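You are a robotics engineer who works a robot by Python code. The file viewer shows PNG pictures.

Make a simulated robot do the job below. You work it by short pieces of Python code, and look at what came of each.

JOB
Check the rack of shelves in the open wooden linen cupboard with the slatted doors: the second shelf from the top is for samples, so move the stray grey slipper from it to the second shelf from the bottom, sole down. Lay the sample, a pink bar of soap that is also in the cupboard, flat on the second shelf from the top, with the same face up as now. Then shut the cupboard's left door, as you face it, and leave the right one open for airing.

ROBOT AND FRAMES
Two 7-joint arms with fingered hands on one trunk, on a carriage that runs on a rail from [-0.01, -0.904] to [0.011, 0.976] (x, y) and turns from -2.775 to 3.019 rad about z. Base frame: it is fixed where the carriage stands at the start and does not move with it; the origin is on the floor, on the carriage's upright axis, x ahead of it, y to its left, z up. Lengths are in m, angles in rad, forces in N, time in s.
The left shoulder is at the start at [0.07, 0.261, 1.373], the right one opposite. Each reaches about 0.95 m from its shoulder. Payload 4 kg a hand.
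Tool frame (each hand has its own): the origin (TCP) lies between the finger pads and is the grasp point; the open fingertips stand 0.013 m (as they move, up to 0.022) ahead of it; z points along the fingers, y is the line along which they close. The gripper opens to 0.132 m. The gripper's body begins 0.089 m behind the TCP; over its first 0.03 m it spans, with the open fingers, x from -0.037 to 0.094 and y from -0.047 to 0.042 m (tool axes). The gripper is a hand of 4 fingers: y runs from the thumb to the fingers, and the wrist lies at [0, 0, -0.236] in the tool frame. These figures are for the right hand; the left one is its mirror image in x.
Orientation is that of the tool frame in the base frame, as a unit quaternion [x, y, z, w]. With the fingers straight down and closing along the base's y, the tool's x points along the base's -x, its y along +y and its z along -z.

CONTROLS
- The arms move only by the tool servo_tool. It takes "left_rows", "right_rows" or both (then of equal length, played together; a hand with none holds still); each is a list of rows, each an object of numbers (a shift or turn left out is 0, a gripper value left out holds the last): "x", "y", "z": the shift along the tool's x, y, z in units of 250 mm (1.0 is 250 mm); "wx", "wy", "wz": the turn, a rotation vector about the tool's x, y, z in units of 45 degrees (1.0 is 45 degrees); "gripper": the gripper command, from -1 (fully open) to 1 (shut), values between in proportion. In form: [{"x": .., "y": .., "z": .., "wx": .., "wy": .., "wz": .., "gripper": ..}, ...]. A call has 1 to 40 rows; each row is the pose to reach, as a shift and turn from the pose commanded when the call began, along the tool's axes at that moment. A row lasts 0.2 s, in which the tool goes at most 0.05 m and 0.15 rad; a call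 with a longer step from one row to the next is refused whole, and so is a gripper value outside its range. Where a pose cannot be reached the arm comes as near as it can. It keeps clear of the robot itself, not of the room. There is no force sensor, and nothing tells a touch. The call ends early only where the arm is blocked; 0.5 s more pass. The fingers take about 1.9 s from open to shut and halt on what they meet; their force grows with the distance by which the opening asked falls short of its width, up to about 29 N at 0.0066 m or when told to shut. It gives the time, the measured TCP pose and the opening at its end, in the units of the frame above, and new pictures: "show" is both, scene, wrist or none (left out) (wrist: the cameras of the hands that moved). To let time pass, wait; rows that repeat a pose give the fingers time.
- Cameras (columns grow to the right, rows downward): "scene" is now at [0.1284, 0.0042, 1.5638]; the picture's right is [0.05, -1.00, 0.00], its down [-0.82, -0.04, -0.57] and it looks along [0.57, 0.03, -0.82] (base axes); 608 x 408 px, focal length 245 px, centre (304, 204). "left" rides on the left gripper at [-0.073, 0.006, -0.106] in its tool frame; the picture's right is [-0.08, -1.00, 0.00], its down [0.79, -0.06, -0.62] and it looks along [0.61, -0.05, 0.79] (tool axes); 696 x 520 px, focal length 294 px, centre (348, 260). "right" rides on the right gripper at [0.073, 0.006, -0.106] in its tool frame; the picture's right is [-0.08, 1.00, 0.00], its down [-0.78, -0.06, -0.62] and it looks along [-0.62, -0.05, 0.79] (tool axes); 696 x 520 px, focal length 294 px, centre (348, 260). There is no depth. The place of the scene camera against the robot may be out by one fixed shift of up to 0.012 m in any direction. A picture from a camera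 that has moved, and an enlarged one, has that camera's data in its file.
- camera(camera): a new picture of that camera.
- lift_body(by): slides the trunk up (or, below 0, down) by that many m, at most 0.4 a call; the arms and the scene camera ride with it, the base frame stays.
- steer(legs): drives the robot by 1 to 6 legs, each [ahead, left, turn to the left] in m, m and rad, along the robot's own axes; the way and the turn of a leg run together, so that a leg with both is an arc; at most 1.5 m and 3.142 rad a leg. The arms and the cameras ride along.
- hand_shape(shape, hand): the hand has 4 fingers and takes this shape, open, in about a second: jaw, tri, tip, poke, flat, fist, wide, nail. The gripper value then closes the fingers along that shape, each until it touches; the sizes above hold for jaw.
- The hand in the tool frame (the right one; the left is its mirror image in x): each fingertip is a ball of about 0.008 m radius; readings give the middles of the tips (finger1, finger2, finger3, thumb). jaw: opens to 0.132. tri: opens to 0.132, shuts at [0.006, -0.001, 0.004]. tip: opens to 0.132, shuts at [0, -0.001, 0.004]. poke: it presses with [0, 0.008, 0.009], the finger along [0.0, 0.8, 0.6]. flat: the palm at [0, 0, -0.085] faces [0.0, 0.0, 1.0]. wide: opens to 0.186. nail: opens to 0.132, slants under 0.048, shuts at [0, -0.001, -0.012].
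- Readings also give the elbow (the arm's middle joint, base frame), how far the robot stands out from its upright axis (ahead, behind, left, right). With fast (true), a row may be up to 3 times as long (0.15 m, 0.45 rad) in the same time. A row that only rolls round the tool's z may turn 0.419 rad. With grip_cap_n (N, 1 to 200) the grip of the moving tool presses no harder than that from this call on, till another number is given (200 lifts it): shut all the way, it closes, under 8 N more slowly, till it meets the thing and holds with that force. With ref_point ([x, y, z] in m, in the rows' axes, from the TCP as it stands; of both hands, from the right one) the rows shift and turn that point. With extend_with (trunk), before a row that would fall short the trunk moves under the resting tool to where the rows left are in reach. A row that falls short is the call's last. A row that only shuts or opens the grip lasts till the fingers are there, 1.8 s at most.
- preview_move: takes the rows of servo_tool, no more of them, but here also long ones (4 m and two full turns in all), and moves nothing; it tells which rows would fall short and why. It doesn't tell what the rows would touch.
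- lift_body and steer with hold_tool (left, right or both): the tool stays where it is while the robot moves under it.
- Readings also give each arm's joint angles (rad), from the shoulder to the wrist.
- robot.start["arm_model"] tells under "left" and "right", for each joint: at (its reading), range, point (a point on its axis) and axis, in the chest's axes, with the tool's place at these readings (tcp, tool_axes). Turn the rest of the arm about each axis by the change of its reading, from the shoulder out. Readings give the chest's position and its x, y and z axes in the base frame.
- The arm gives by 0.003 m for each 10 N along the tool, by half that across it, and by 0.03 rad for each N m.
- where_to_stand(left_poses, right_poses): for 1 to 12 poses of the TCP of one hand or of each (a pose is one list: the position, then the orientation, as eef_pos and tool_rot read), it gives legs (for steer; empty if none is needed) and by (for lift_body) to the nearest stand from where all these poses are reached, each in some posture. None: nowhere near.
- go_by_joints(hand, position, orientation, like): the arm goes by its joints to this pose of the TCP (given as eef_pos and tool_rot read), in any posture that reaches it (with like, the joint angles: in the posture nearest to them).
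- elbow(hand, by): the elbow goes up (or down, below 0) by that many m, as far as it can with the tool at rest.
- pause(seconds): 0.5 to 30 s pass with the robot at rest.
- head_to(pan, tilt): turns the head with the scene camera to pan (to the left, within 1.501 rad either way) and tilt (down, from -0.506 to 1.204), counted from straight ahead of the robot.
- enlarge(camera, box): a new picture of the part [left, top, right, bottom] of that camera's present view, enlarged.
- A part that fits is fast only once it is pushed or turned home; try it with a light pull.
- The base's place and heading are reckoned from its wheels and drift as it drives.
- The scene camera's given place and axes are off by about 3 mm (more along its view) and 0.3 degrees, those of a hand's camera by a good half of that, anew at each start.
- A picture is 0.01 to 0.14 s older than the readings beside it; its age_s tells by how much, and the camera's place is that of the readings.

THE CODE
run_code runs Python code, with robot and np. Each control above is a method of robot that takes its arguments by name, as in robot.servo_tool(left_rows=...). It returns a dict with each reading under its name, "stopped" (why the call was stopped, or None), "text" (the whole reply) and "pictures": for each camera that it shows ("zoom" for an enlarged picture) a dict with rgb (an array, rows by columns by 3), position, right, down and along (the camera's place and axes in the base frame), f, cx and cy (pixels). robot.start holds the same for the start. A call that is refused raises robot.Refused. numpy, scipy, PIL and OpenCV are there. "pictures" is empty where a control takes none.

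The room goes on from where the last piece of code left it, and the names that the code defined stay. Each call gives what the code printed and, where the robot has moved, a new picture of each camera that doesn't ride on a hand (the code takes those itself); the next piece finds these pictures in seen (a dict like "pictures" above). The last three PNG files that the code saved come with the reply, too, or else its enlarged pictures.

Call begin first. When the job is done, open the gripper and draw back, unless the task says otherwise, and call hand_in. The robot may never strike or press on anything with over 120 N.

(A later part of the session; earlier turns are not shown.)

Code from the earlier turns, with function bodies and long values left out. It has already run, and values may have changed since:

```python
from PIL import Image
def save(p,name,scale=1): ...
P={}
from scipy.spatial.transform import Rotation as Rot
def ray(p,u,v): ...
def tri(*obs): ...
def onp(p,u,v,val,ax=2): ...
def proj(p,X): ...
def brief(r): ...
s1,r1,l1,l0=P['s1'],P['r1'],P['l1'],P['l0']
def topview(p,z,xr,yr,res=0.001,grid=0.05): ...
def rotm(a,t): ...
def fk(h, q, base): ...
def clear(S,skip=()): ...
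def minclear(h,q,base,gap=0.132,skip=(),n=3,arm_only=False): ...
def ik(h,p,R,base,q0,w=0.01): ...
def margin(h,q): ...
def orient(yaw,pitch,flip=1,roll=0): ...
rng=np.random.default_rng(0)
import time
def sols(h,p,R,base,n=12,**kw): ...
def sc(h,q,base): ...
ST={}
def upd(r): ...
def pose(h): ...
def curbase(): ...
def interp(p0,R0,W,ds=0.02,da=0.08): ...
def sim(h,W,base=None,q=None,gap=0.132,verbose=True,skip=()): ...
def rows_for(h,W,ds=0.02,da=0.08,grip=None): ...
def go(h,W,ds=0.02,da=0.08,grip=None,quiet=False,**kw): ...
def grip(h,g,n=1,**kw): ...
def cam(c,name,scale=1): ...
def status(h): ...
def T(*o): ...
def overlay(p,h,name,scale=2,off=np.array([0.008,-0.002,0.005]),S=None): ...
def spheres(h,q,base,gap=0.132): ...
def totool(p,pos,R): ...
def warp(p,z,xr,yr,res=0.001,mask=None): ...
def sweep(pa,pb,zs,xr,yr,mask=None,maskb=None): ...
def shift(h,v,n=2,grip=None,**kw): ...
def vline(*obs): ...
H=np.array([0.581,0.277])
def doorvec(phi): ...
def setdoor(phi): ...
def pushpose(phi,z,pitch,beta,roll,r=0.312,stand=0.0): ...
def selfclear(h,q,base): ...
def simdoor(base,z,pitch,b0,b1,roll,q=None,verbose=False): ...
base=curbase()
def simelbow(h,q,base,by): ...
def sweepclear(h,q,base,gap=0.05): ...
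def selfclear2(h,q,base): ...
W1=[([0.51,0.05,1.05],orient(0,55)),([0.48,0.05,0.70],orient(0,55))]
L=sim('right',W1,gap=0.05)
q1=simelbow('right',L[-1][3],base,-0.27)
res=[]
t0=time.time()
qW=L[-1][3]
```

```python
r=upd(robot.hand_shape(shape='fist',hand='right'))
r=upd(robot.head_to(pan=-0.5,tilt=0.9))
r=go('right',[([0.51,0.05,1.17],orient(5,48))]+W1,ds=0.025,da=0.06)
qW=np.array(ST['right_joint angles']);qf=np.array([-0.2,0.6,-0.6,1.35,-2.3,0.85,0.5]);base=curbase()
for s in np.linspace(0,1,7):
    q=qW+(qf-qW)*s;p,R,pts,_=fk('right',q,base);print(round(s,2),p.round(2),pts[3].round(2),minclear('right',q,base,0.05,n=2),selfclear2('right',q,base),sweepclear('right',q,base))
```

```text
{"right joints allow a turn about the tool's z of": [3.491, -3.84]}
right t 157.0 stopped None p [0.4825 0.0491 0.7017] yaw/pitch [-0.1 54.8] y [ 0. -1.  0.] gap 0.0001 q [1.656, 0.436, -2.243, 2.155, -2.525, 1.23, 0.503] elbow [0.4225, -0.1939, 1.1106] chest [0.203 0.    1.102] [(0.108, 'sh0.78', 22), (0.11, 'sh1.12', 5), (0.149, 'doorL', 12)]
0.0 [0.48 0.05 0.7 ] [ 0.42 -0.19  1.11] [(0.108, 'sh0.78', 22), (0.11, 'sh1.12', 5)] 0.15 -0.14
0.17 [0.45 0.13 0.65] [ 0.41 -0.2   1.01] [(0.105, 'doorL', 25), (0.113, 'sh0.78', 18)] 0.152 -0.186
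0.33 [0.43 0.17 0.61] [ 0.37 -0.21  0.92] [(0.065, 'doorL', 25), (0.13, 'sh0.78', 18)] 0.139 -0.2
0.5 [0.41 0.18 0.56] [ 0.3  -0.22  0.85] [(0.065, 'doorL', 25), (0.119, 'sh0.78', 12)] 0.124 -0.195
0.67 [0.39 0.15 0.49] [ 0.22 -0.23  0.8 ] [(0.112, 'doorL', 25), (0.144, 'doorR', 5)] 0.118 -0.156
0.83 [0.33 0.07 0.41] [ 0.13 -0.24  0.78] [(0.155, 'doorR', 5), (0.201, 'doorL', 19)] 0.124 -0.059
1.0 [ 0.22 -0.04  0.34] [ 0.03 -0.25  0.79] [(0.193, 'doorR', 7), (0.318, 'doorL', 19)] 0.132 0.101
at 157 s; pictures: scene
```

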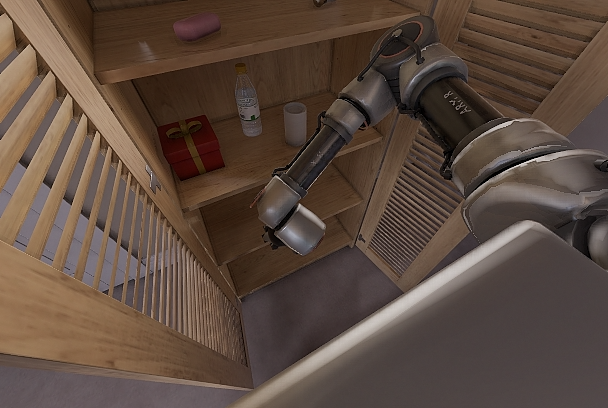

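```python
def jcheck(h,qa,qb,gap=0.05):
    base=curbase();w=[(9,),9]
    for s in np.linspace(0,1,10):
        q=qa+(qb-qa)*s;w=[min(w[0],minclear(h,q,base,gap)[0]),min(w[1],selfclear2(h,q,base))]
    return w
def gojoint(h,q,gap=0.05,need=0.045):
    q=np.array(q,float);w=jcheck(h,np.array(ST[h+'_joint angles']),q,gap);print('check',w);assert w[0][0]>need
    p,R=fk(h,q,curbase())[:2]
    r=upd(robot.go_by_joints(hand=h,position=[float(v) for v in p],orientation=[float(v) for v in Rot.from_matrix(R).as_quat()],like=[float(v) for v in q]));status(h)
    assert not r['stopped'] and np.abs(np.array(ST[h+'_joint angles'])-q).max()<0.35
    return r
gojoint('right',[1.1,0.58,-1.6,1.95,-2.47,1.2,0.5])
gojoint('right',[0.45,0.62,-1.0,1.65,-2.4,1.05,0.5])
gojoint('right',[-0.2,0.6,-0.45,1.38,-2.3,0.85,0.5])
print(sweepclear('right',ST['right_joint angles'],curbase()))
```

```text
check [(0.084, 'sh0.78', 18), 0.15]
right t 158.7 stopped None p [0.488  0.1345 0.6643] yaw/pitch [24.8 62.4] y [-0.45 -0.8  -0.39] gap 0.0001 q [1.075, 0.585, -1.567, 1.955, -2.473, 1.215, 0.482] elbow [0.3602, -0.239, 0.9445] chest [0.202 0.    1.1  ] [(0.084, 'sh0.78', 18), (0.107, 'doorL', 27), (0.119, 'doorR', 5)]
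check [(0.082, 'sh0.78', 12), 0.134]
right t 160.3 stopped None p [0.4662 0.0813 0.5304] yaw/pitch [51.7 68.4] y [-0.91 -0.27 -0.31] gap 0.0001 q [0.442, 0.621, -0.991, 1.649, -2.398, 1.049, 0.49] elbow [0.2227, -0.2533, 0.8213] chest [0.202 0.    1.1  ] [(0.092, 'sh0.78', 12), (0.115, 'doorR', 5), (0.153, 'sh0.44', 25)]
check [(0.092, 'sh0.78', 12), 0.133]
right t 162.1 stopped None p [ 0.2944 -0.0711  0.3655] yaw/pitch [76.3 74. ] y [-0.93  0.37  0.04] gap 0.0001 q [-0.195, 0.609, -0.464, 1.37, -2.283, 0.833, 0.492] elbow [0.0393, -0.2589, 0.7887] chest [0.203 0.    1.102] [(0.173, 'doorR', 7), (0.266, 'sh0.44', 27), (0.304, 'wallR', 12)]
0.084
at 162 s; pictures: scene
```

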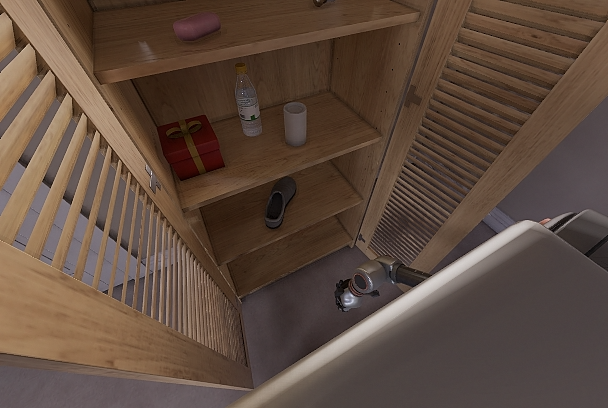

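```python
r=upd(robot.head_to(pan=-0.3,tilt=0.55));P['s31']=r['pictures']['scene'];save(P['s31'],'s31.png',2)
z=robot.enlarge(camera='scene',box=[230,105,332,173]);save(z['pictures']['zoom'],'zw.png',1)
qm=np.array([1.26,1.3,-0.8,1.66,-0.55,1.65,0.76])
print(fk('left',qm,curbase())[0])
gojoint('left',qm,gap=0.05)
r=upd(robot.head_to(pan=0.7,tilt=0.5))
cam('left','l31',1)
```

```text
[0.4188 0.5263 1.1764]
check [(0.123, 'doorL', 0), 0.165]
left t 165.4 stopped None p [0.4196 0.5268 1.176 ] yaw/pitch [-98.3  27.4] y [-0.97  0.02  0.23] gap 0.0001 q [-0.056, 2.135, -0.096, 1.785, 0.063, 1.468, 0.035] elbow [0.1145, 0.7806, 1.296] chest [0.203 0.    1.102] [(0.123, 'doorL', 0), (0.286, 'wallL', 22), (0.313, 'sh1.12', 25)]
Traceback (most recent call last):
  File "code61", line 6, in <module>
    gojoint('left',qm,gap=0.05)
    ~~~~~~~^^^^^^^^^^^^^^^^^^^^
  File "code60", line 11, in gojoint
    assert not r['stopped'] and np.abs(np.array(ST[h+'_joint angles'])-q).max()<0.35
           ^^^^^^^^^^^^^^^^^^^^^^^^^^^^^^^^^^^^^^^^^^^^^^^^^^^^^^^^^^^^^^^^^^^^^^^^^
AssertionError
at 165 s; pictures: scene, s31.png, zw.png
```

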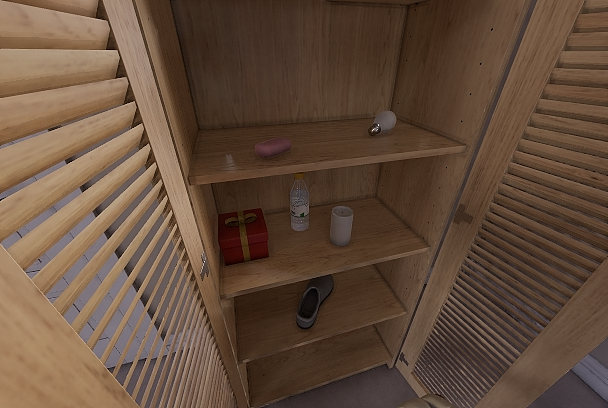

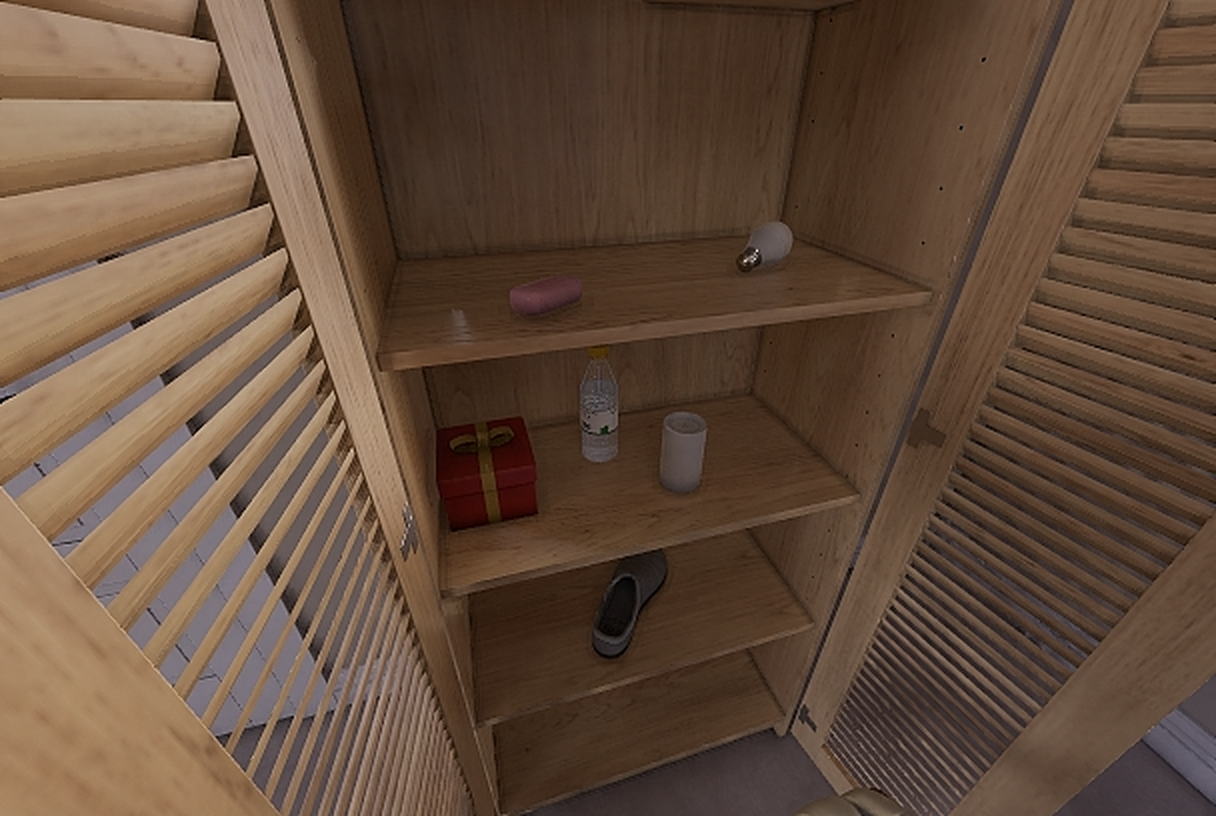

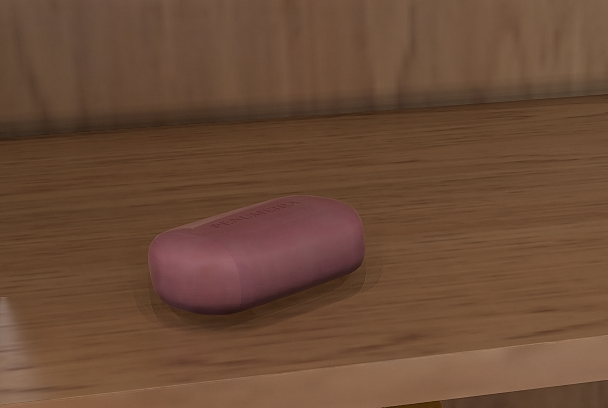

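```python
base=curbase()
def gojoint(h,q,gap=0.05,need=0.045):
    q=np.array(q,float);w=jcheck(h,np.array(ST[h+'_joint angles']),q,gap);print('check',w);assert w[0][0]>need
    p,R=fk(h,q,curbase())[:2]
    r=upd(robot.go_by_joints(hand=h,position=[float(v) for v in p],orientation=[float(v) for v in Rot.from_matrix(R).as_quat()],like=[float(v) for v in q]));status(h)
    print({k:v for k,v in r.items() if k not in robot.start and k!='pictures'})
    return r
q,e=ik('left',np.array([0.42,0.53,1.14]),orient(-90,27,1,-15),base,[1.2,0.9,-0.6,1.8,-0.6,1.65,0.8]);print(q.round(2),e)
qa=np.array(ST['left_joint angles'])
for s in np.linspace(0,1,6):
    p,R,pts,_=fk('left',qa+(q-qa)*s,base);print(p.round(2),pts[3].round(2))
r=gojoint('left',q)
```

```text
[ 0.83  1.38 -0.44  1.77 -0.6   1.51  0.76] 4.338007159045618e-05
[0.42 0.53 1.18] [0.11 0.78 1.3 ]
[0.4  0.55 1.17] [0.09 0.81 1.25]
[0.39 0.57 1.16] [0.07 0.83 1.2 ]
[0.39 0.57 1.15] [0.08 0.83 1.14]
[0.4  0.56 1.14] [0.11 0.84 1.1 ]
[0.42 0.53 1.14] [0.15 0.83 1.07]
check [(0.123, 'doorL', 0), 0.206]
left t 166.3 stopped None p [0.4208 0.5306 1.1406] yaw/pitch [-89.7  26.7] y [-0.97 -0.12  0.23] gap 0.0001 q [0.096, 2.028, -0.244, 1.892, -0.017, 1.288, 0.106] elbow [0.0884, 0.8016, 1.2613] chest [0.203 0.    1.102] [(0.123, 'doorL', 0), (0.286, 'wallL', 22), (0.311, 'sh1.12', 22)]
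{}
at 166 s; pictures: scene
```

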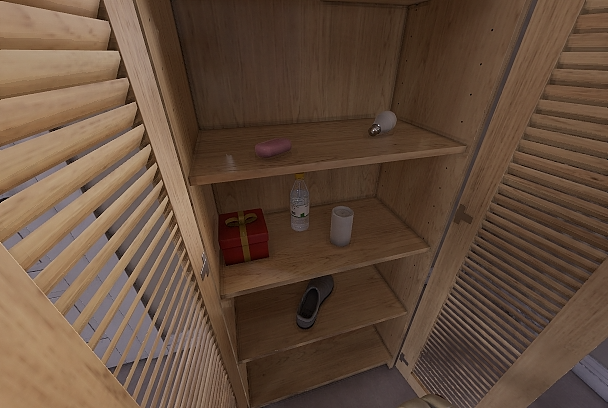

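```python
q=simelbow('left',np.array(ST['left_joint angles']),curbase(),-0.3)
r=upd(robot.elbow(hand='left',by=-0.3));status('left');print(r['text'][:300])
```

```text
elbow (0.123, 'doorL', 0) [-1.03  1.63  1.26  1.81 -0.44  1.4   0.58] [0.12 0.83 1.12]
left t 168.4 stopped None p [0.4205 0.5309 1.1409] yaw/pitch [-89.7  26.8] y [-0.97 -0.12  0.23] gap 0.0001 q [-0.67, 1.646, 0.881, 1.805, -0.417, 1.396, 0.567] elbow [0.1218, 0.833, 1.1282] chest [0.204 0.    1.099] [(0.124, 'doorL', 0), (0.288, 'wallL', 22), (0.312, 'sh1.12', 22)]
time: 168.4
left_eef_pos: [0.4205, 0.5309, 1.1409]
left_tool_rot: [0.676, -0.518, 0.321, 0.414]
left_finger_gap: 0.0001
left_shape: poke
left_fingertips: [[-0.0234, 0.0105, -0.0328], [0.0001, 0.0105, -0.0327], [0.0234, 0.0116, -0.032], [0.0006, 0.0002, 0.0039]]
left_joint angles: [-0.67, 1.646, 0.88
at 168 s; pictures: scene
```

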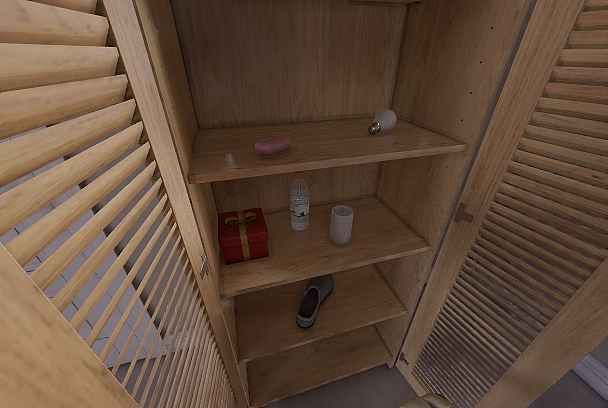

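```python
pS,RS=pushpose(100.4,1.2,25,25,-20,stand=0.06)
W=[([0.36,0.53,0.98],orient(-90,27,1,-15)),([0.44,0.50,0.88],orient(-80,27,1,-15)),([0.50,0.48,1.0],orient(-80,25,1,-15)),([0.40,0.46,1.2],orient(-105,25,1,-15)),(pS,RS)]
L=sim('left',W,gap=0.05)
print(simdoor(curbase(),1.2,25,25,28,-20,L[-1][3]))
```

```text
(0.124, 'doorL', 0) 0.35 0.0 [-0.81  1.34  0.74  2.01 -0.66  1.32  0.39] [0.04 0.83 1.04]
   (0.124, 'doorL', 0) 0.23 0.0 [-0.92  1.61  0.39  1.97 -0.4   0.81  0.01] [0.11 0.84 1.09]
   (0.124, 'doorL', 0) 0.26 0.0 [-0.8   1.78  0.51  1.9  -0.26  0.88  0.19] [0.16 0.83 1.14]
   (0.121, 'doorL', 22) 0.39 0.0 [-0.51  1.91  0.68  1.83 -0.13  1.42  0.4 ] [0.16 0.81 1.21]
   (0.047, 'doorL', 25) 0.43 0.0 [-0.5   1.97  0.74  2.08 -0.04  1.45  0.4 ] [0.17 0.8  1.23]
([(0.022, 'doorL', 17, np.float64(0.0)), np.float64(0.064), 0.03, np.float64(0.378)], array([-0.78,  2.54,  1.27,  2.17,  1.06, -1.18,  0.81]))
at 168 s; pictures: none, as the robot has not moved
```

```python
Wa=[([0.33,0.53,0.98],orient(-90,27,1,-15))]
L=sim('left',Wa,gap=0.05)
for by in(-0.08,-0.14):
    q=simelbow('left',L[-1][3],curbase(),by)
    Wb=[([0.40,0.50,1.1],orient(-100,25,1,-15)),([0.36,0.45,1.2],orient(-115,25,1,-20)),(pS,RS)]
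    L2=sim('left',Wb,curbase(),q,gap=0.05)
    print(simdoor(curbase(),1.2,25,25,28,-20,L2[-1][3]))
```

```text
(0.124, 'doorL', 0) 0.36 0.0 [-0.79  1.24  0.78  2.08 -0.72  1.38  0.45] [0.02 0.82 1.01]
elbow (0.124, 'doorL', 0) [-0.32  1.05  0.54  2.06 -0.88  1.58  0.67] [0.04 0.8  0.93]
   (0.124, 'doorL', 0) 0.45 0.0 [-0.14  1.88  0.01  1.92 -0.16  1.33  0.13] [0.12 0.82 1.21]
   (0.107, 'doorL', 22) 0.45 0.0 [-0.2   2.11  0.22  1.92  0.07  1.51  0.18] [0.14 0.78 1.29]
   (0.047, 'doorL', 25) 0.4 0.0 [-0.18  2.14  0.3   2.11  0.1   1.48  0.15] [0.14 0.77 1.3 ]
([(0.022, 'doorL', 17, np.float64(0.0)), np.float64(0.064), 0.03, np.float64(0.378)], array([-0.78,  2.54,  1.27,  2.17,  1.06, -1.18,  0.81]))
elbow (0.124, 'doorL', 0) [-0.09  0.88  0.51  2.04 -0.98  1.76  0.82] [0.08 0.76 0.87]
   (0.124, 'doorL', 0) 0.27 0.0 [ 0.65  1.07 -0.14  1.81 -0.77  1.69  0.88] [0.21 0.79 0.97]
   (0.107, 'doorL', 22) 0.25 0.0 [ 1.12  0.91 -0.4   1.78 -0.61  1.76  1.18] [0.3  0.75 1.02]
   (0.047, 'doorL', 25) 0.26 0.0 [ 1.15  0.82 -0.44  1.98 -0.54  1.66  1.26] [0.32 0.73 1.02]
([(0.058, 'doorL', 17, np.float64(0.0)), np.float64(0.064), 0.03, 0], array([ 1.87, -0.12, -1.17,  1.44, -2.32,  1.41,  2.97]))
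at 168 s; pictures: none, as the robot has not moved
```

```python
r=go('left',Wa)
r=upd(robot.elbow(hand='left',by=-0.14));status('left')
pS,RS=pushpose(100.4,1.2,25,25,10,stand=0.05)
Wb=[([0.42,0.50,1.06],orient(-95,25,1,-5)),([0.37,0.45,1.2],orient(-115,25,1,5)),(pS,RS)]
L2=sim('left',Wb,gap=0.05)
print(simdoor(curbase(),1.2,25,25,28,10,L2[-1][3]))
```

```text
{"left joints allow a turn about the tool's z of": [3.84, -2.618]}
left t 170.9 stopped None p [0.3287 0.5286 0.9788] yaw/pitch [-90.   26.8] y [-0.96 -0.12  0.23] gap 0.0001 q [-0.822, 1.237, 0.799, 2.079, -0.716, 1.372, 0.443] elbow [0.0149, 0.8226, 1.0149] chest [0.204 0.    1.099] [(0.123, 'doorL', 0), (0.347, 'wallL', 22), (0.385, 'sh1.12', 22)]
left t 172.4 stopped None p [0.3288 0.5284 0.9789] yaw/pitch [-89.9  26.9] y [-0.96 -0.12  0.23] gap 0.0001 q [-0.141, 0.908, 0.517, 2.042, -0.972, 1.728, 0.791] elbow [0.0701, 0.7669, 0.8852] chest [0.204 0.    1.1  ] [(0.124, 'doorL', 0), (0.348, 'wallL', 22), (0.385, 'sh1.12', 22)]
   (0.124, 'doorL', 0) 0.3 0.0 [ 0.5   1.04 -0.06  1.81 -0.87  1.65  0.67] [0.19 0.79 0.95]
   (0.108, 'doorL', 25) 0.19 0.0 [ 1.11  0.83 -0.34  1.75 -0.67  1.82  0.79] [0.32 0.73 1.01]
   (0.029, 'doorL', 25) 0.21 0.0 [ 1.13  0.71 -0.36  1.99 -0.6   1.68  0.84] [0.35 0.7  1.  ]
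([(0.058, 'doorL', 17, np.float64(0.0)), np.float64(0.064), 0.3, 0], array([ 1.97, -0.1 , -1.29,  1.42, -2.21,  1.32,  2.52]))
at 172 s; pictures: scene
```

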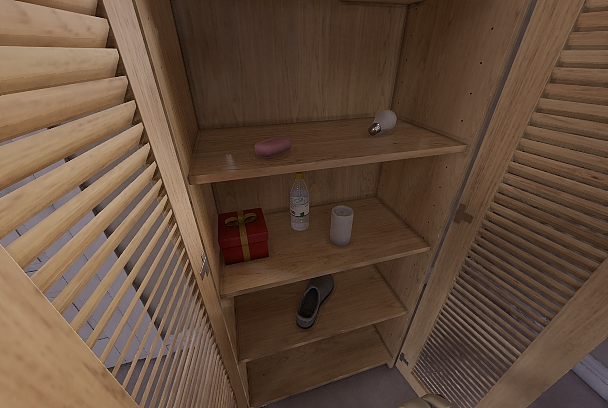

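```python
r=go('left',Wb[:2],ds=0.02,da=0.06)
assert ST['left_joint angles'][1]<1.4
sim('left',Wb[2:],gap=0.03)
r=go('left',Wb[2:],ds=0.012,da=0.04)
r=upd(robot.head_to(pan=0.7,tilt=0.6));P['s32']=r['pictures']['scene']
l32=cam('left','l32',2)
print(simdoor(curbase(),1.2,25,25,28,10))
```

```text
{"left joints allow a turn about the tool's z of": [4.014, -2.618]}
left t 175.9 stopped None p [0.3679 0.4509 1.2007] yaw/pitch [-115.3   25.3] y [-0.88  0.46 -0.08] gap 0.0001 q [1.112, 0.826, -0.337, 1.745, -0.661, 1.827, 0.787] elbow [0.3175, 0.7305, 1.0104] chest [0.204 0.    1.1  ] [(0.111, 'doorL', 22), (0.257, 'wallL', 27), (0.298, 'sh1.12', 25)]
   (0.034, 'doorL', 25) 0.21 0.0 [ 1.13  0.71 -0.36  1.99 -0.6   1.69  0.84] [0.35 0.7  1.  ]
{"left joints allow a turn about the tool's z of": [4.189, -2.793]}
left t 178.1 stopped None p [0.2912 0.3916 1.2018] yaw/pitch [-125.3   25. ] y [-0.76  0.63 -0.15] gap 0.0001 q [1.121, 0.7, -0.353, 1.983, -0.607, 1.696, 0.852] elbow [0.3475, 0.6943, 1.0035] chest [0.204 0.    1.103] [(0.042, 'doorL', 25), (0.243, 'wallL', 12), (0.295, 'sh1.12', 12)]
([(0.058, 'doorL', 17, np.float64(0.0)), np.float64(0.064), 0.29, 0], array([ 1.95, -0.1 , -1.27,  1.43, -2.23,  1.34,  2.51]))
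at 180 s; pictures: scene, l32.png
```

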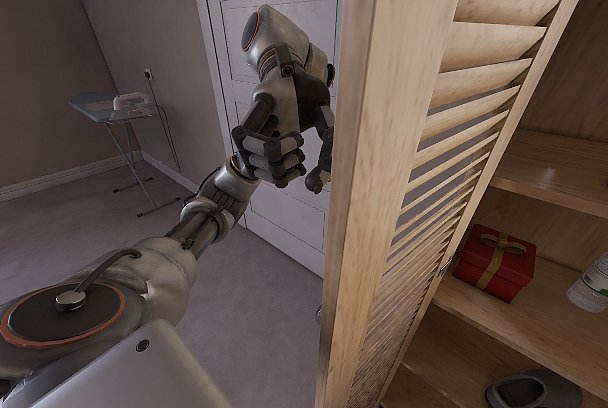

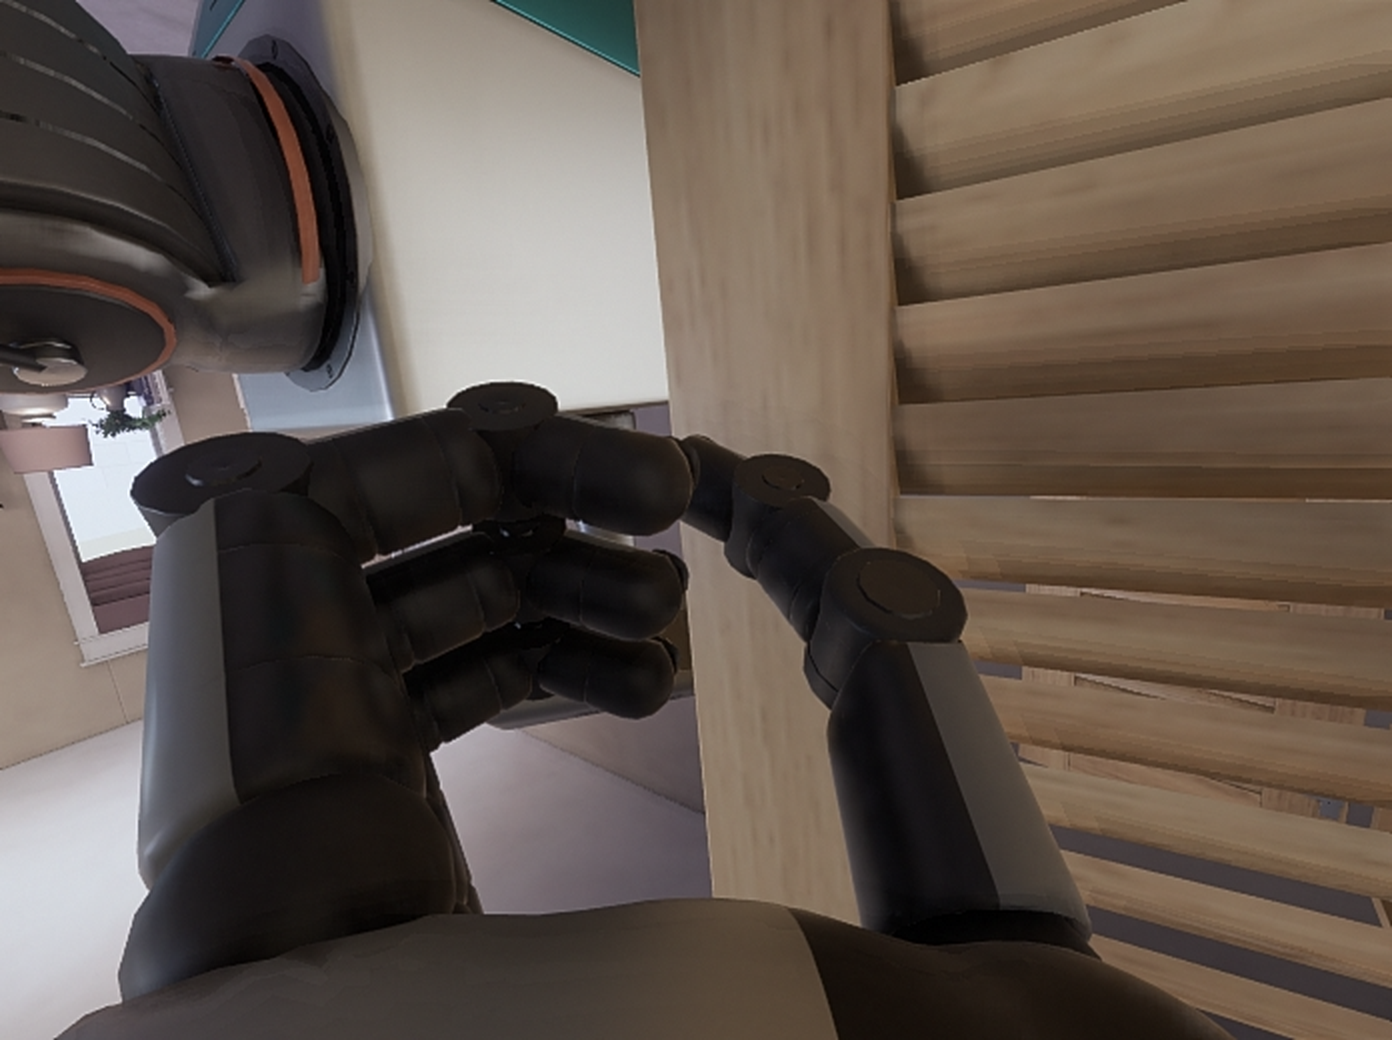

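```python
def ondoor(p,u,v,phi):
    uu,n=doorvec(phi);o,d=ray(p,u,v);t=((H-o[:2])@n)/(d[:2]@n);X=o+t*d;return round(float((X[:2]-H)@uu),3),round(float(X[2]),3)
print([ondoor(l32,u/2,v/2,100.4) for u,v in[(650,200),(893,200),(705,800),(893,490)]])
print(vline((l32,650/2,200/2),(l32,705/2,800/2),(P['s32'],343,2),(P['s32'],315,400),(l1,790/2,900/2)))
ZP=1.2
def pp(f,stand=0):return pushpose(f,ZP,25,25+3*(1-f/100),10,r=0.315,stand=stand)
r=go('left',[pp(100.4,0.012),pp(100.4),pp(96),pp(92)],ds=0.005,da=0.03)
print(r['left_fingertips'],pp(92)[0])
l33=cam('left','l33',1)
```

```text
[(0.346, 1.124), (0.274, 1.139), (0.346, 1.339), (0.274, 1.215)]
(array([0.239 , 0.3384]), array([-0.0004, -0.0005, -0.0006, -0.001 , -0.0007]))
{"left joints allow a turn about the tool's z of": [4.538, -3.142]}
left t 184.3 stopped None p [0.2698 0.2982 1.2037] yaw/pitch [-117.6   24.8] y [-0.84  0.52 -0.15] gap 0.0001 q [1.222, 0.623, -0.494, 2.133, -0.791, 1.41, 1.03] elbow [0.3741, 0.6708, 1.0228] chest [0.204 0.    1.103] [(-0.022, 'doorL', 26), (0.196, 'wallL', 12), (0.26, 'sh1.12', 12)]
[[-0.0234, 0.0105, -0.0328], [0.0001, 0.0105, -0.0327], [0.0234, 0.0116, -0.032], [-0.0005, 0.0002, 0.0037]] [0.2703 0.2983 1.2022]
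at 184 s; pictures: scene, l33.png
```

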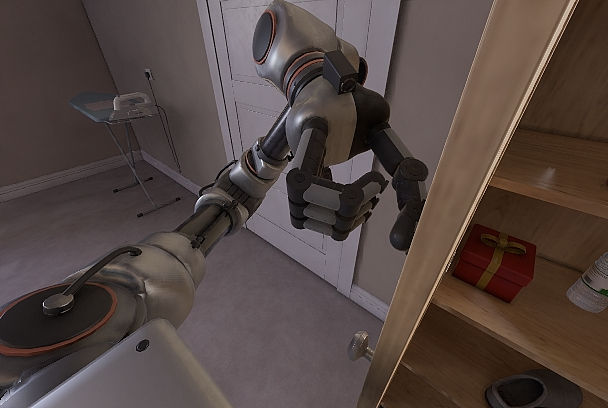

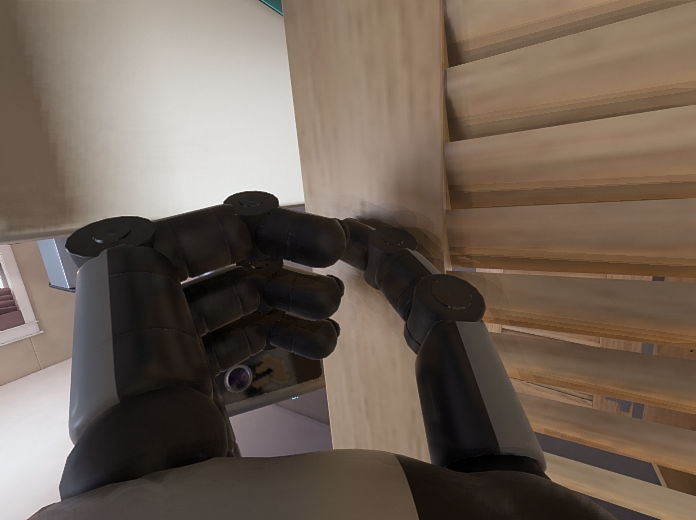

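```python
setdoor(55)
r=go('left',[pp(f) for f in np.arange(90,54,-1.75)],ds=0.02,da=0.05)
print(r['left_fingertips'],pp(55)[0])
l34=cam('left','l34',1)
r=upd(robot.head_to(pan=-0.1,tilt=0.7))
```

```text
{"left joints allow a turn about the tool's z of": [4.887, -1.047]}
left t 189.0 stopped None p [0.3193 0.1059 1.2047] yaw/pitch [-81.   24.5] y [-0.98 -0.08 -0.16] gap 0.0001 q [1.682, 0.401, -0.906, 2.169, -1.588, 1.054, 1.927] elbow [0.4207, 0.5866, 1.1607] chest [0.204 0.    1.103] [(-0.008, 'doorL', 25), (0.188, 'wallL', 12), (0.231, 'sh1.46', 12)]
[[-0.0234, 0.0105, -0.0328], [0.0001, 0.0105, -0.0327], [0.0234, 0.0116, -0.032], [-0.0005, 0.0002, 0.0037]] [0.3201 0.107  1.2022]
at 190 s; pictures: scene, l34.png
```

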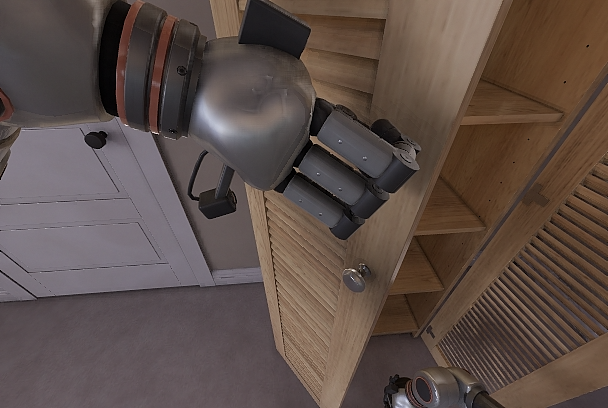

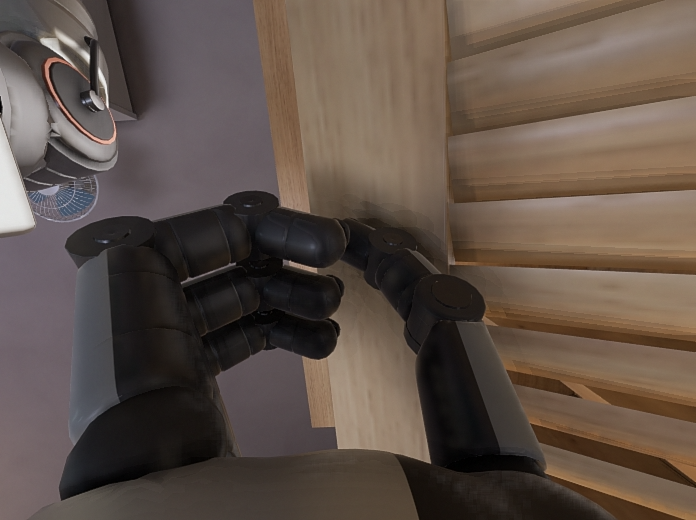

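```python
setdoor(8)
r=go('left',[pp(f) for f in np.linspace(53.5,8,28)],ds=0.02,da=0.05)
print(r['left_fingertips'],pp(8)[0])
l35=cam('left','l35',1)
```

```text
{"left joints allow a turn about the tool's z of": [5.76, -1.047]}
left t 196.5 stopped None p [ 0.5295 -0.0278  1.1987] yaw/pitch [-36.   24.9] y [-0.64 -0.76 -0.15] gap 0.0001 q [1.918, -0.044, -1.211, 1.574, -2.197, 1.321, 2.473] elbow [0.4191, 0.4195, 1.2377] chest [0.204 0.    1.099] [(-0.01, 'doorL', 25), (0.094, 'sh1.12', 19), (0.11, 'wallL', 7)]
[[-0.0234, 0.0105, -0.0328], [0.0001, 0.0105, -0.0327], [0.0234, 0.0116, -0.032], [-0.0005, 0.0002, 0.0037]] [ 0.5275 -0.0297  1.2022]
at 196 s; pictures: scene, l35.png
```

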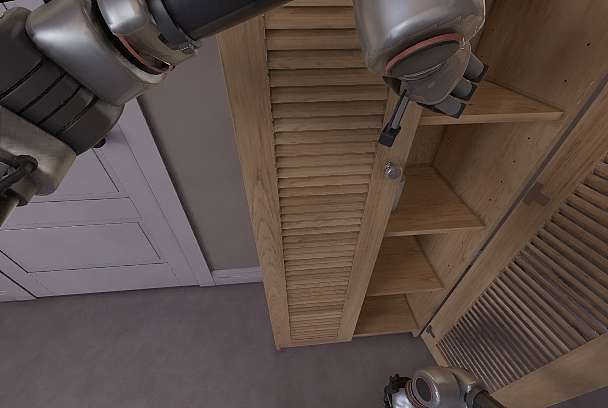

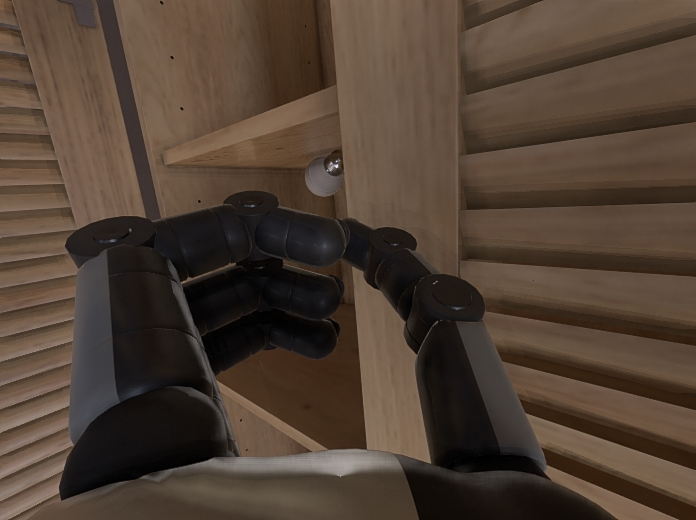

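```python
for f in(8,4,2,0,-1):print(f,[ondoor(l35,u,v,f) for u,v in[(335,60),(464,60),(362,400),(460,260)]])
print('ref l34',[ondoor(l34,u,v,55) for u,v in[(290,60),(447,60),(332,400),(449,260)]])
z=robot.enlarge(camera='scene',box=[260,270,440,390]);P['zd']=z['pictures']['zoom'];save(P['zd'],'zw.png',2)
r=upd(robot.head_to(pan=-0.3,tilt=-0.5));P['s36']=r['pictures']['scene'];save(P['s36'],'t.png',2)
```

```text
8 [(0.313, 1.124), (0.263, 1.138), (0.314, 1.285), (0.264, 1.206)]
4 [(0.327, 1.114), (0.267, 1.131), (0.328, 1.306), (0.268, 1.211)]
2 [(0.336, 1.108), (0.269, 1.128), (0.337, 1.318), (0.271, 1.213)]
0 [(0.345, 1.102), (0.272, 1.125), (0.346, 1.33), (0.274, 1.216)]
-1 [(0.35, 1.099), (0.274, 1.123), (0.351, 1.336), (0.275, 1.217)]
ref l34 [(0.339, 1.123), (0.272, 1.14), (0.338, 1.3), (0.272, 1.213)]
at 198 s; pictures: scene, zw.png, t.png
```

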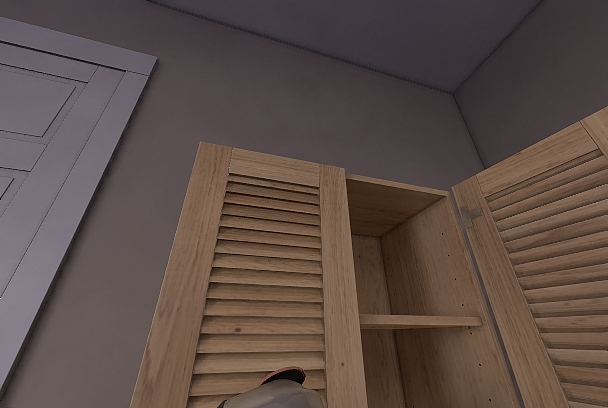

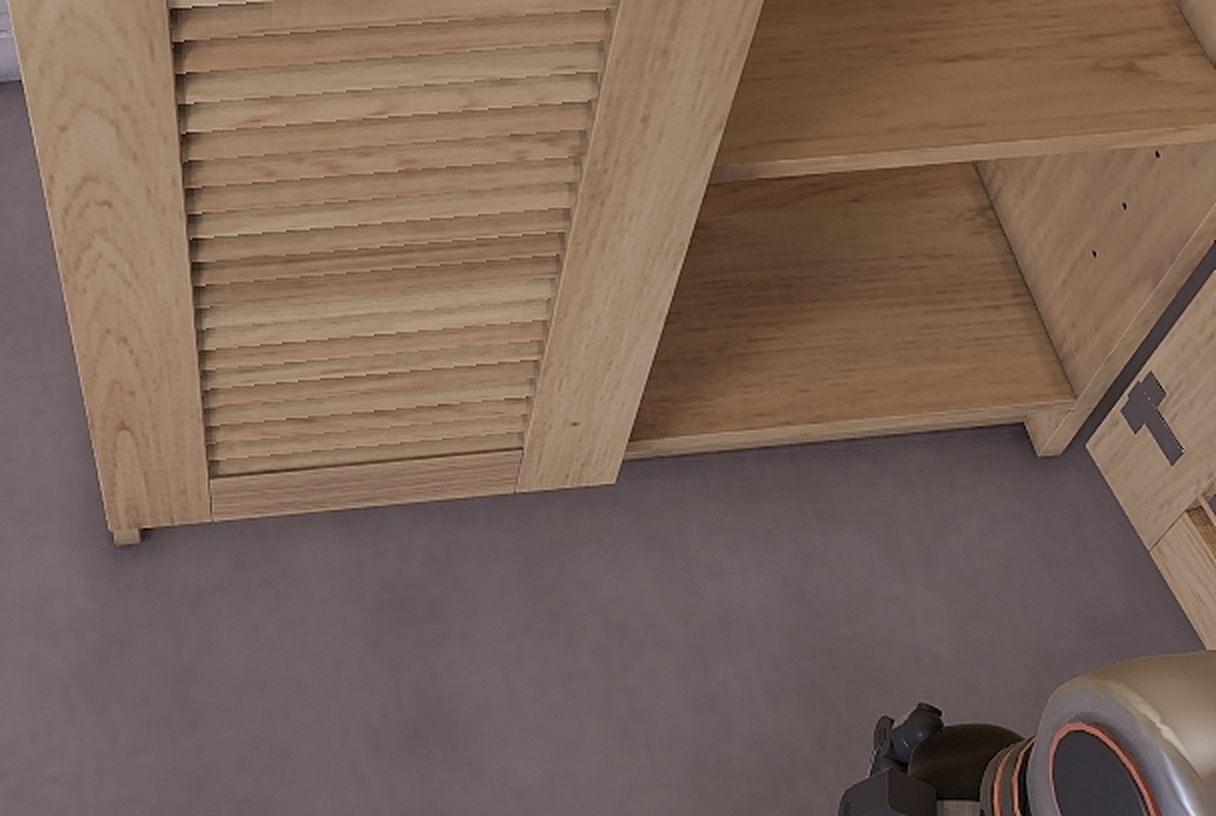

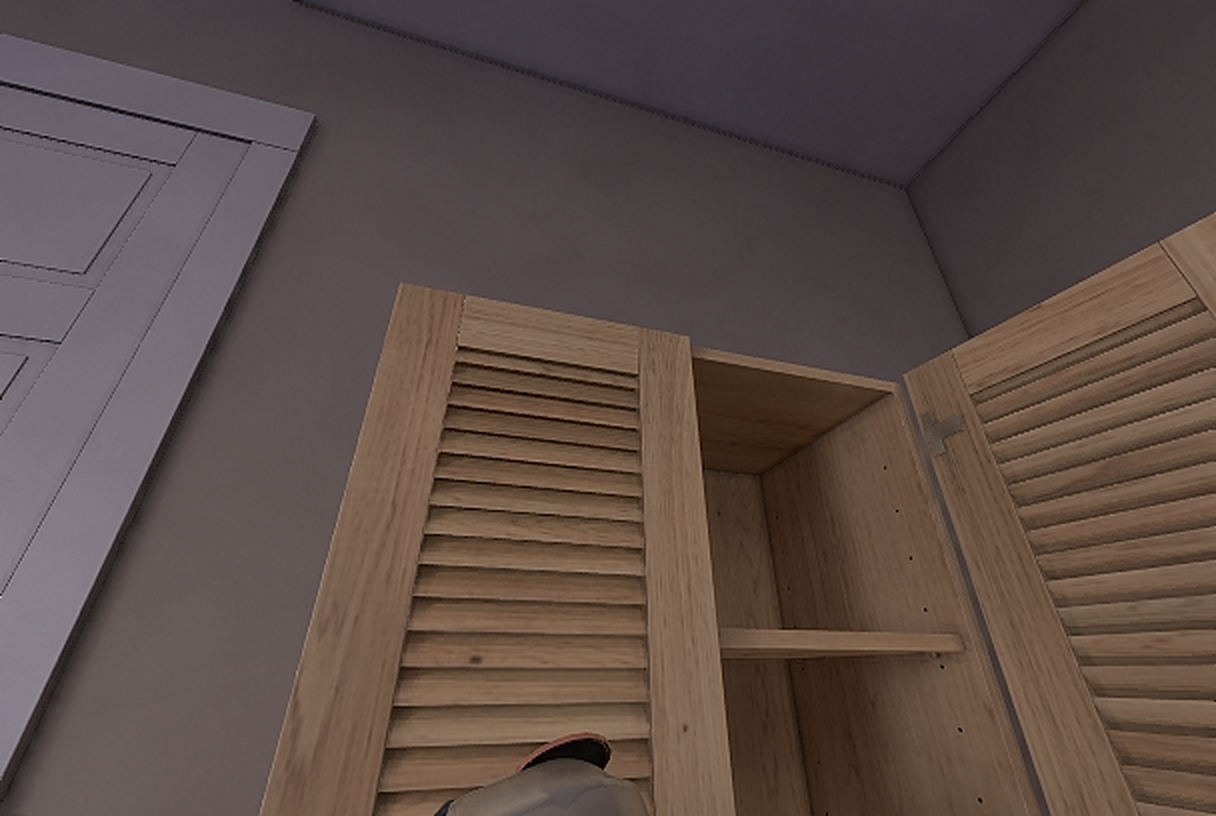

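```python
zd=P['zd'];s36=P['s36']
def ang(a,b):d=b-a;return round(float(np.degrees(np.arctan2(d[0],-d[1]))),2)
print('bottom: door',ang(onp(zd,108/2,531/2,0.09),onp(zd,615/2,484/2,0.09)),'board',ang(onp(zd,625/2,459/2,0.09),onp(zd,1070/2,414/2,0.09)))
print('top: door',ang(onp(s36,401/2,283/2,1.81),onp(s36,689/2,336/2,1.81)),'top',ang(onp(s36,693/2,346/2,1.81),onp(s36,897/2,382/2,1.81)))
r=upd(robot.head_to(pan=-0.45,tilt=0.75))
def edge():
    z=robot.enlarge(camera='scene',box=[260,110,362,178]);return z['pictures']['zoom']
e0=edge();setdoor(0)
r=go('left',[pp(4),pp(1.5)],ds=0.005,da=0.03);print(pp(1.5)[0],r['left_fingertips'][3])
e1=edge()
r=go('left',[pp(0.3)],ds=0.002,da=0.03);print(pp(0.3)[0],r['left_fingertips'][3])
e2=edge();cam('left','l37',1)
Image.fromarray(np.hstack([e0['rgb'],e2['rgb']])).save('t.png')
```

```text
bottom: door -0.77 board -0.27
top: door -1.01 top -1.23
{"left joints allow a turn about the tool's z of": [5.76, -0.873]}
left t 202.0 stopped None p [ 0.5626 -0.0354  1.2042] yaw/pitch [-29.4  24.9] y [-0.55 -0.82 -0.16] gap 0.0001 q [1.939, -0.106, -1.232, 1.442, -2.239, 1.354, 2.489] elbow [0.412, 0.3949, 1.2433] chest [0.203 0.    1.099] [(0.0, 'doorL', 25), (0.071, 'sh1.12', 19), (0.104, 'wallL', 7)]
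[ 0.5626 -0.0338  1.2022] [-0.0005, 0.0002, 0.0037]
{"left joints allow a turn about the tool's z of": [5.76, -0.873]}
left t 203.2 stopped None p [ 0.5677 -0.0331  1.203 ] yaw/pitch [-28.2  24.8] y [-0.53 -0.83 -0.16] gap 0.0001 q [1.946, -0.106, -1.253, 1.431, -2.239, 1.347, 2.503] elbow [0.414, 0.3963, 1.2438] chest [0.204 0.    1.101] [(-0.006, 'doorL', 25), (0.066, 'sh1.12', 19), (0.103, 'wallL', 7)]
[ 0.5691 -0.0341  1.2022] [0.0003, 0.001, 0.003]
at 203 s; pictures: scene, l37.png, t.png
```

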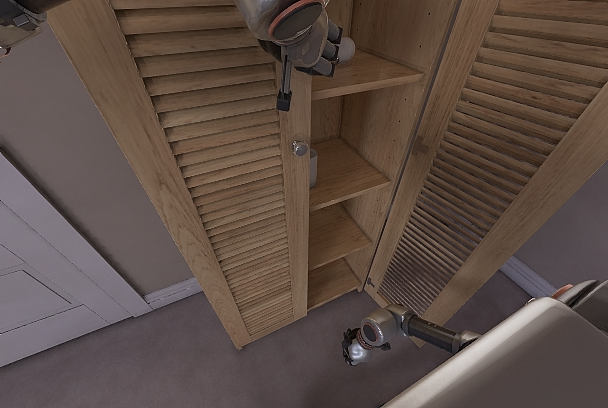

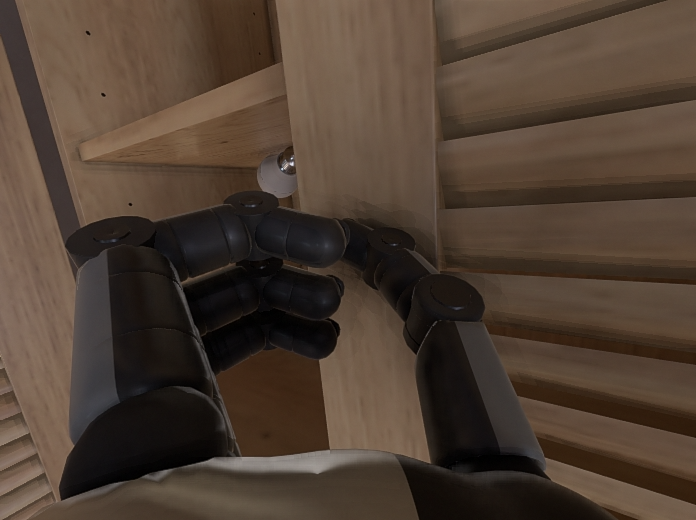

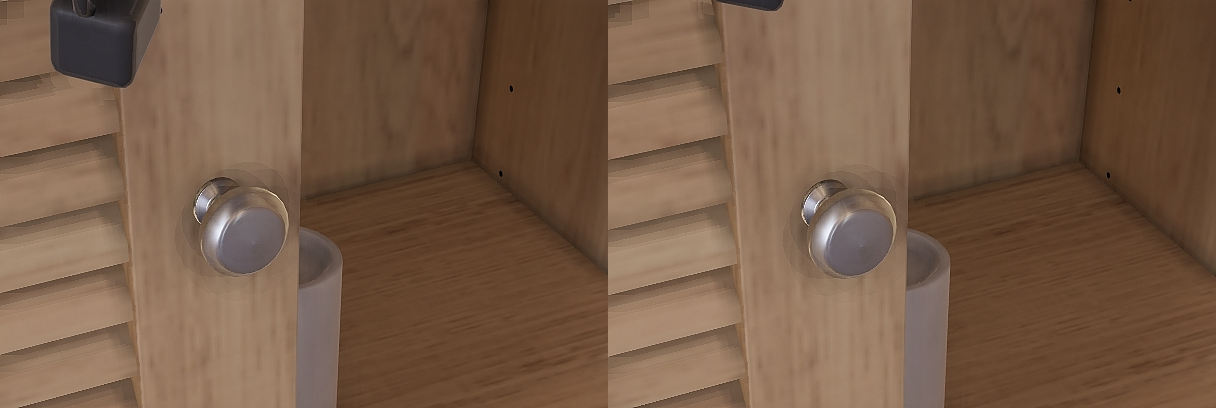

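```python
p,R=pose('left')
W=[(p+[-0.05,0.01,0],R),([0.42,0.12,1.2],orient(-55,25,1,10)),([0.38,0.30,1.18],orient(-80,25,1,10))]
sim('left',W,gap=0.03)
r=go('left',W,ds=0.018,da=0.06)
r=upd(robot.hand_shape(shape='jaw',hand='left'));r=upd(robot.hand_shape(shape='jaw',hand='right'))
r=upd(robot.pause(seconds=2));status('left');status('right')
e3=edge()
Image.fromarray(np.hstack([e0['rgb'],e3['rgb']])).save('t.png')
r=upd(robot.head_to(pan=-0.5,tilt=0.45));pf=r['pictures']['scene'];save(pf,'f.png',2)
print('right door free edge now',[ray(pf,u,v)[1].round(2) for u,v in[(600,200)]],proj(pf,[0.229+0.006,-0.45,0.9]))
```

```text
(0.002, 'doorL', 25) 0.3 0.0 [ 1.98 -0.1  -1.24  1.58 -2.22  1.45  2.61] [0.41 0.4  1.26]
   (0.046, 'doorL', 25) 0.37 0.0 [ 1.82  0.42 -1.03  2.12 -1.87  1.22  2.29] [0.41 0.59 1.2 ]
   (0.13, 'doorL', 25) 0.3 0.0 [ 1.33  0.99 -0.69  2.19 -1.09  1.07  1.25] [0.29 0.77 1.07]
{"left joints allow a turn about the tool's z of": [4.363, -1.92]}
left t 208.5 stopped None p [0.3798 0.3003 1.1807] yaw/pitch [-79.8  25.1] y [-0.98 -0.1  -0.16] gap 0.0001 q [1.304, 0.972, -0.651, 2.192, -1.115, 1.094, 1.272] elbow [0.2992, 0.7646, 1.063] chest [0.204 0.    1.103] [(0.181, 'doorL', 25), (0.19, 'wallL', 25), (0.221, 'sh1.12', 25)]
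left t 212.3 stopped None p [0.3799 0.3001 1.1807] yaw/pitch [-79.8  25.3] y [-0.98 -0.1  -0.16] gap 0.1311 q [1.304, 0.972, -0.651, 2.192, -1.115, 1.096, 1.274] elbow [0.296, 0.7618, 1.0668] chest [0.204 0.    1.103] [(0.118, 'doorL', 25), (0.129, 'wallL', 25), (0.167, 'sh1.12', 25)]
right t 212.3 stopped None p [ 0.294  -0.0717  0.367 ] yaw/pitch [76. 74.] y [-0.93  0.37  0.04] gap 0.1314 q [-0.194, 0.606, -0.464, 1.365, -2.286, 0.833, 0.489] elbow [0.0404, -0.2573, 0.7862] chest [0.204 0.    1.103] [(0.175, 'doorR', 7), (0.207, 'doorL', 25), (0.236, 'sh0.44', 26)]
right door free edge now [array([ 0.14, -0.95, -0.27])] [531.2863 314.6585]
at 213 s; pictures: scene, t.png, f.png
```

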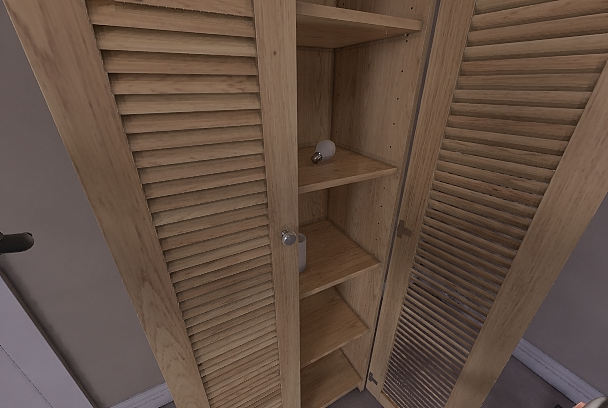

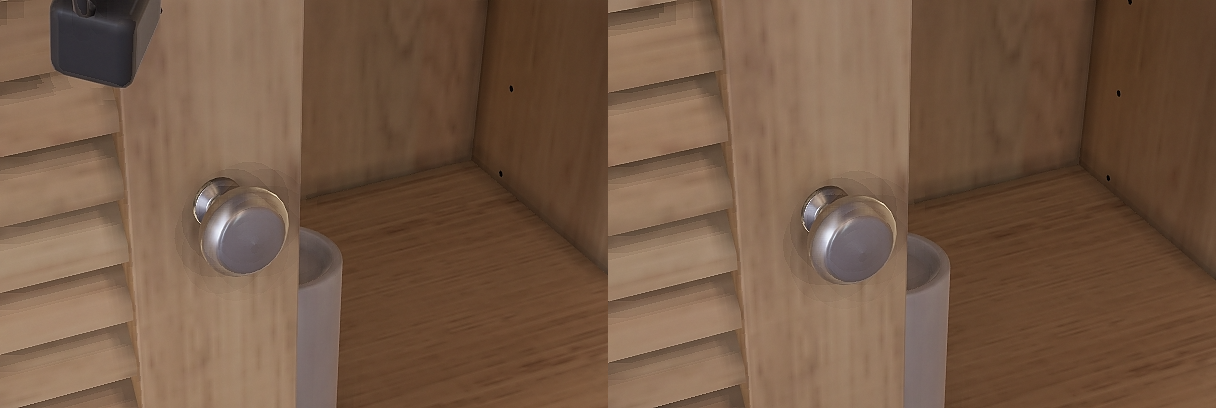

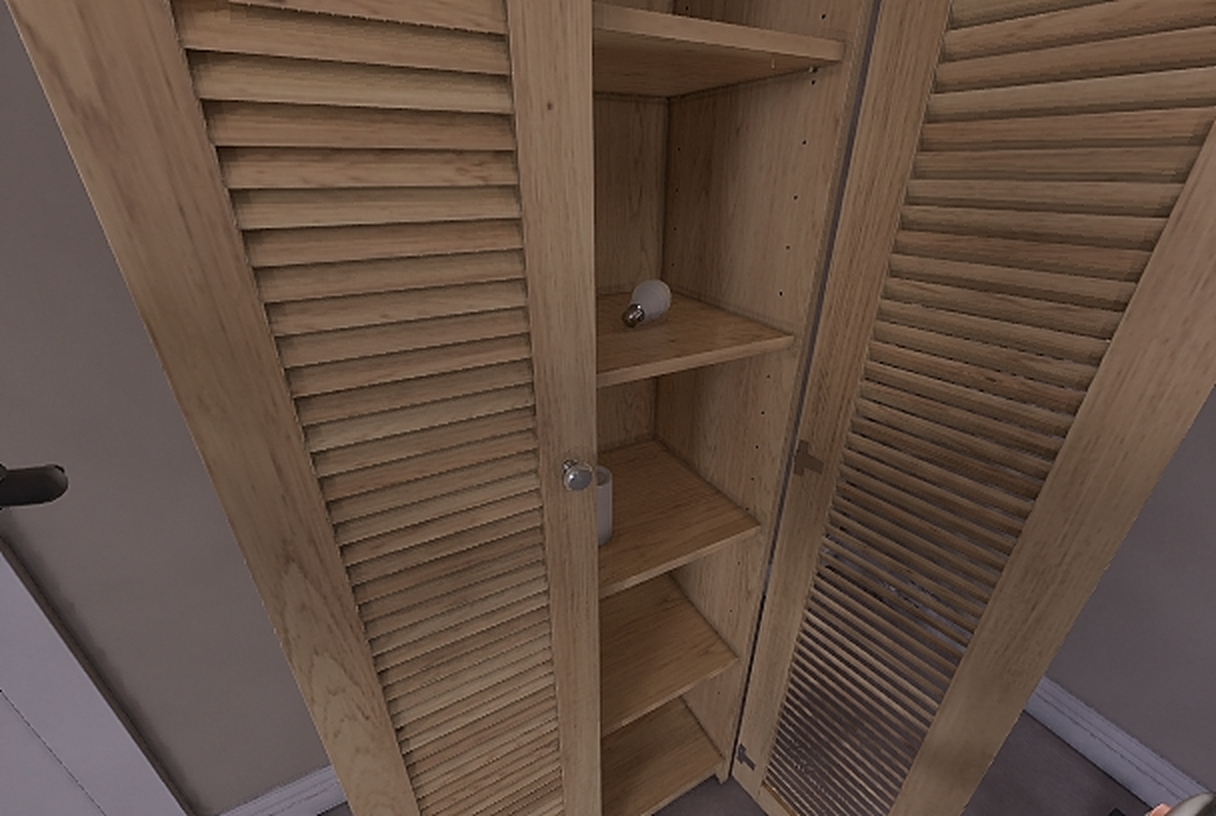

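Request:
hand_in()

```text
Handed in.
```

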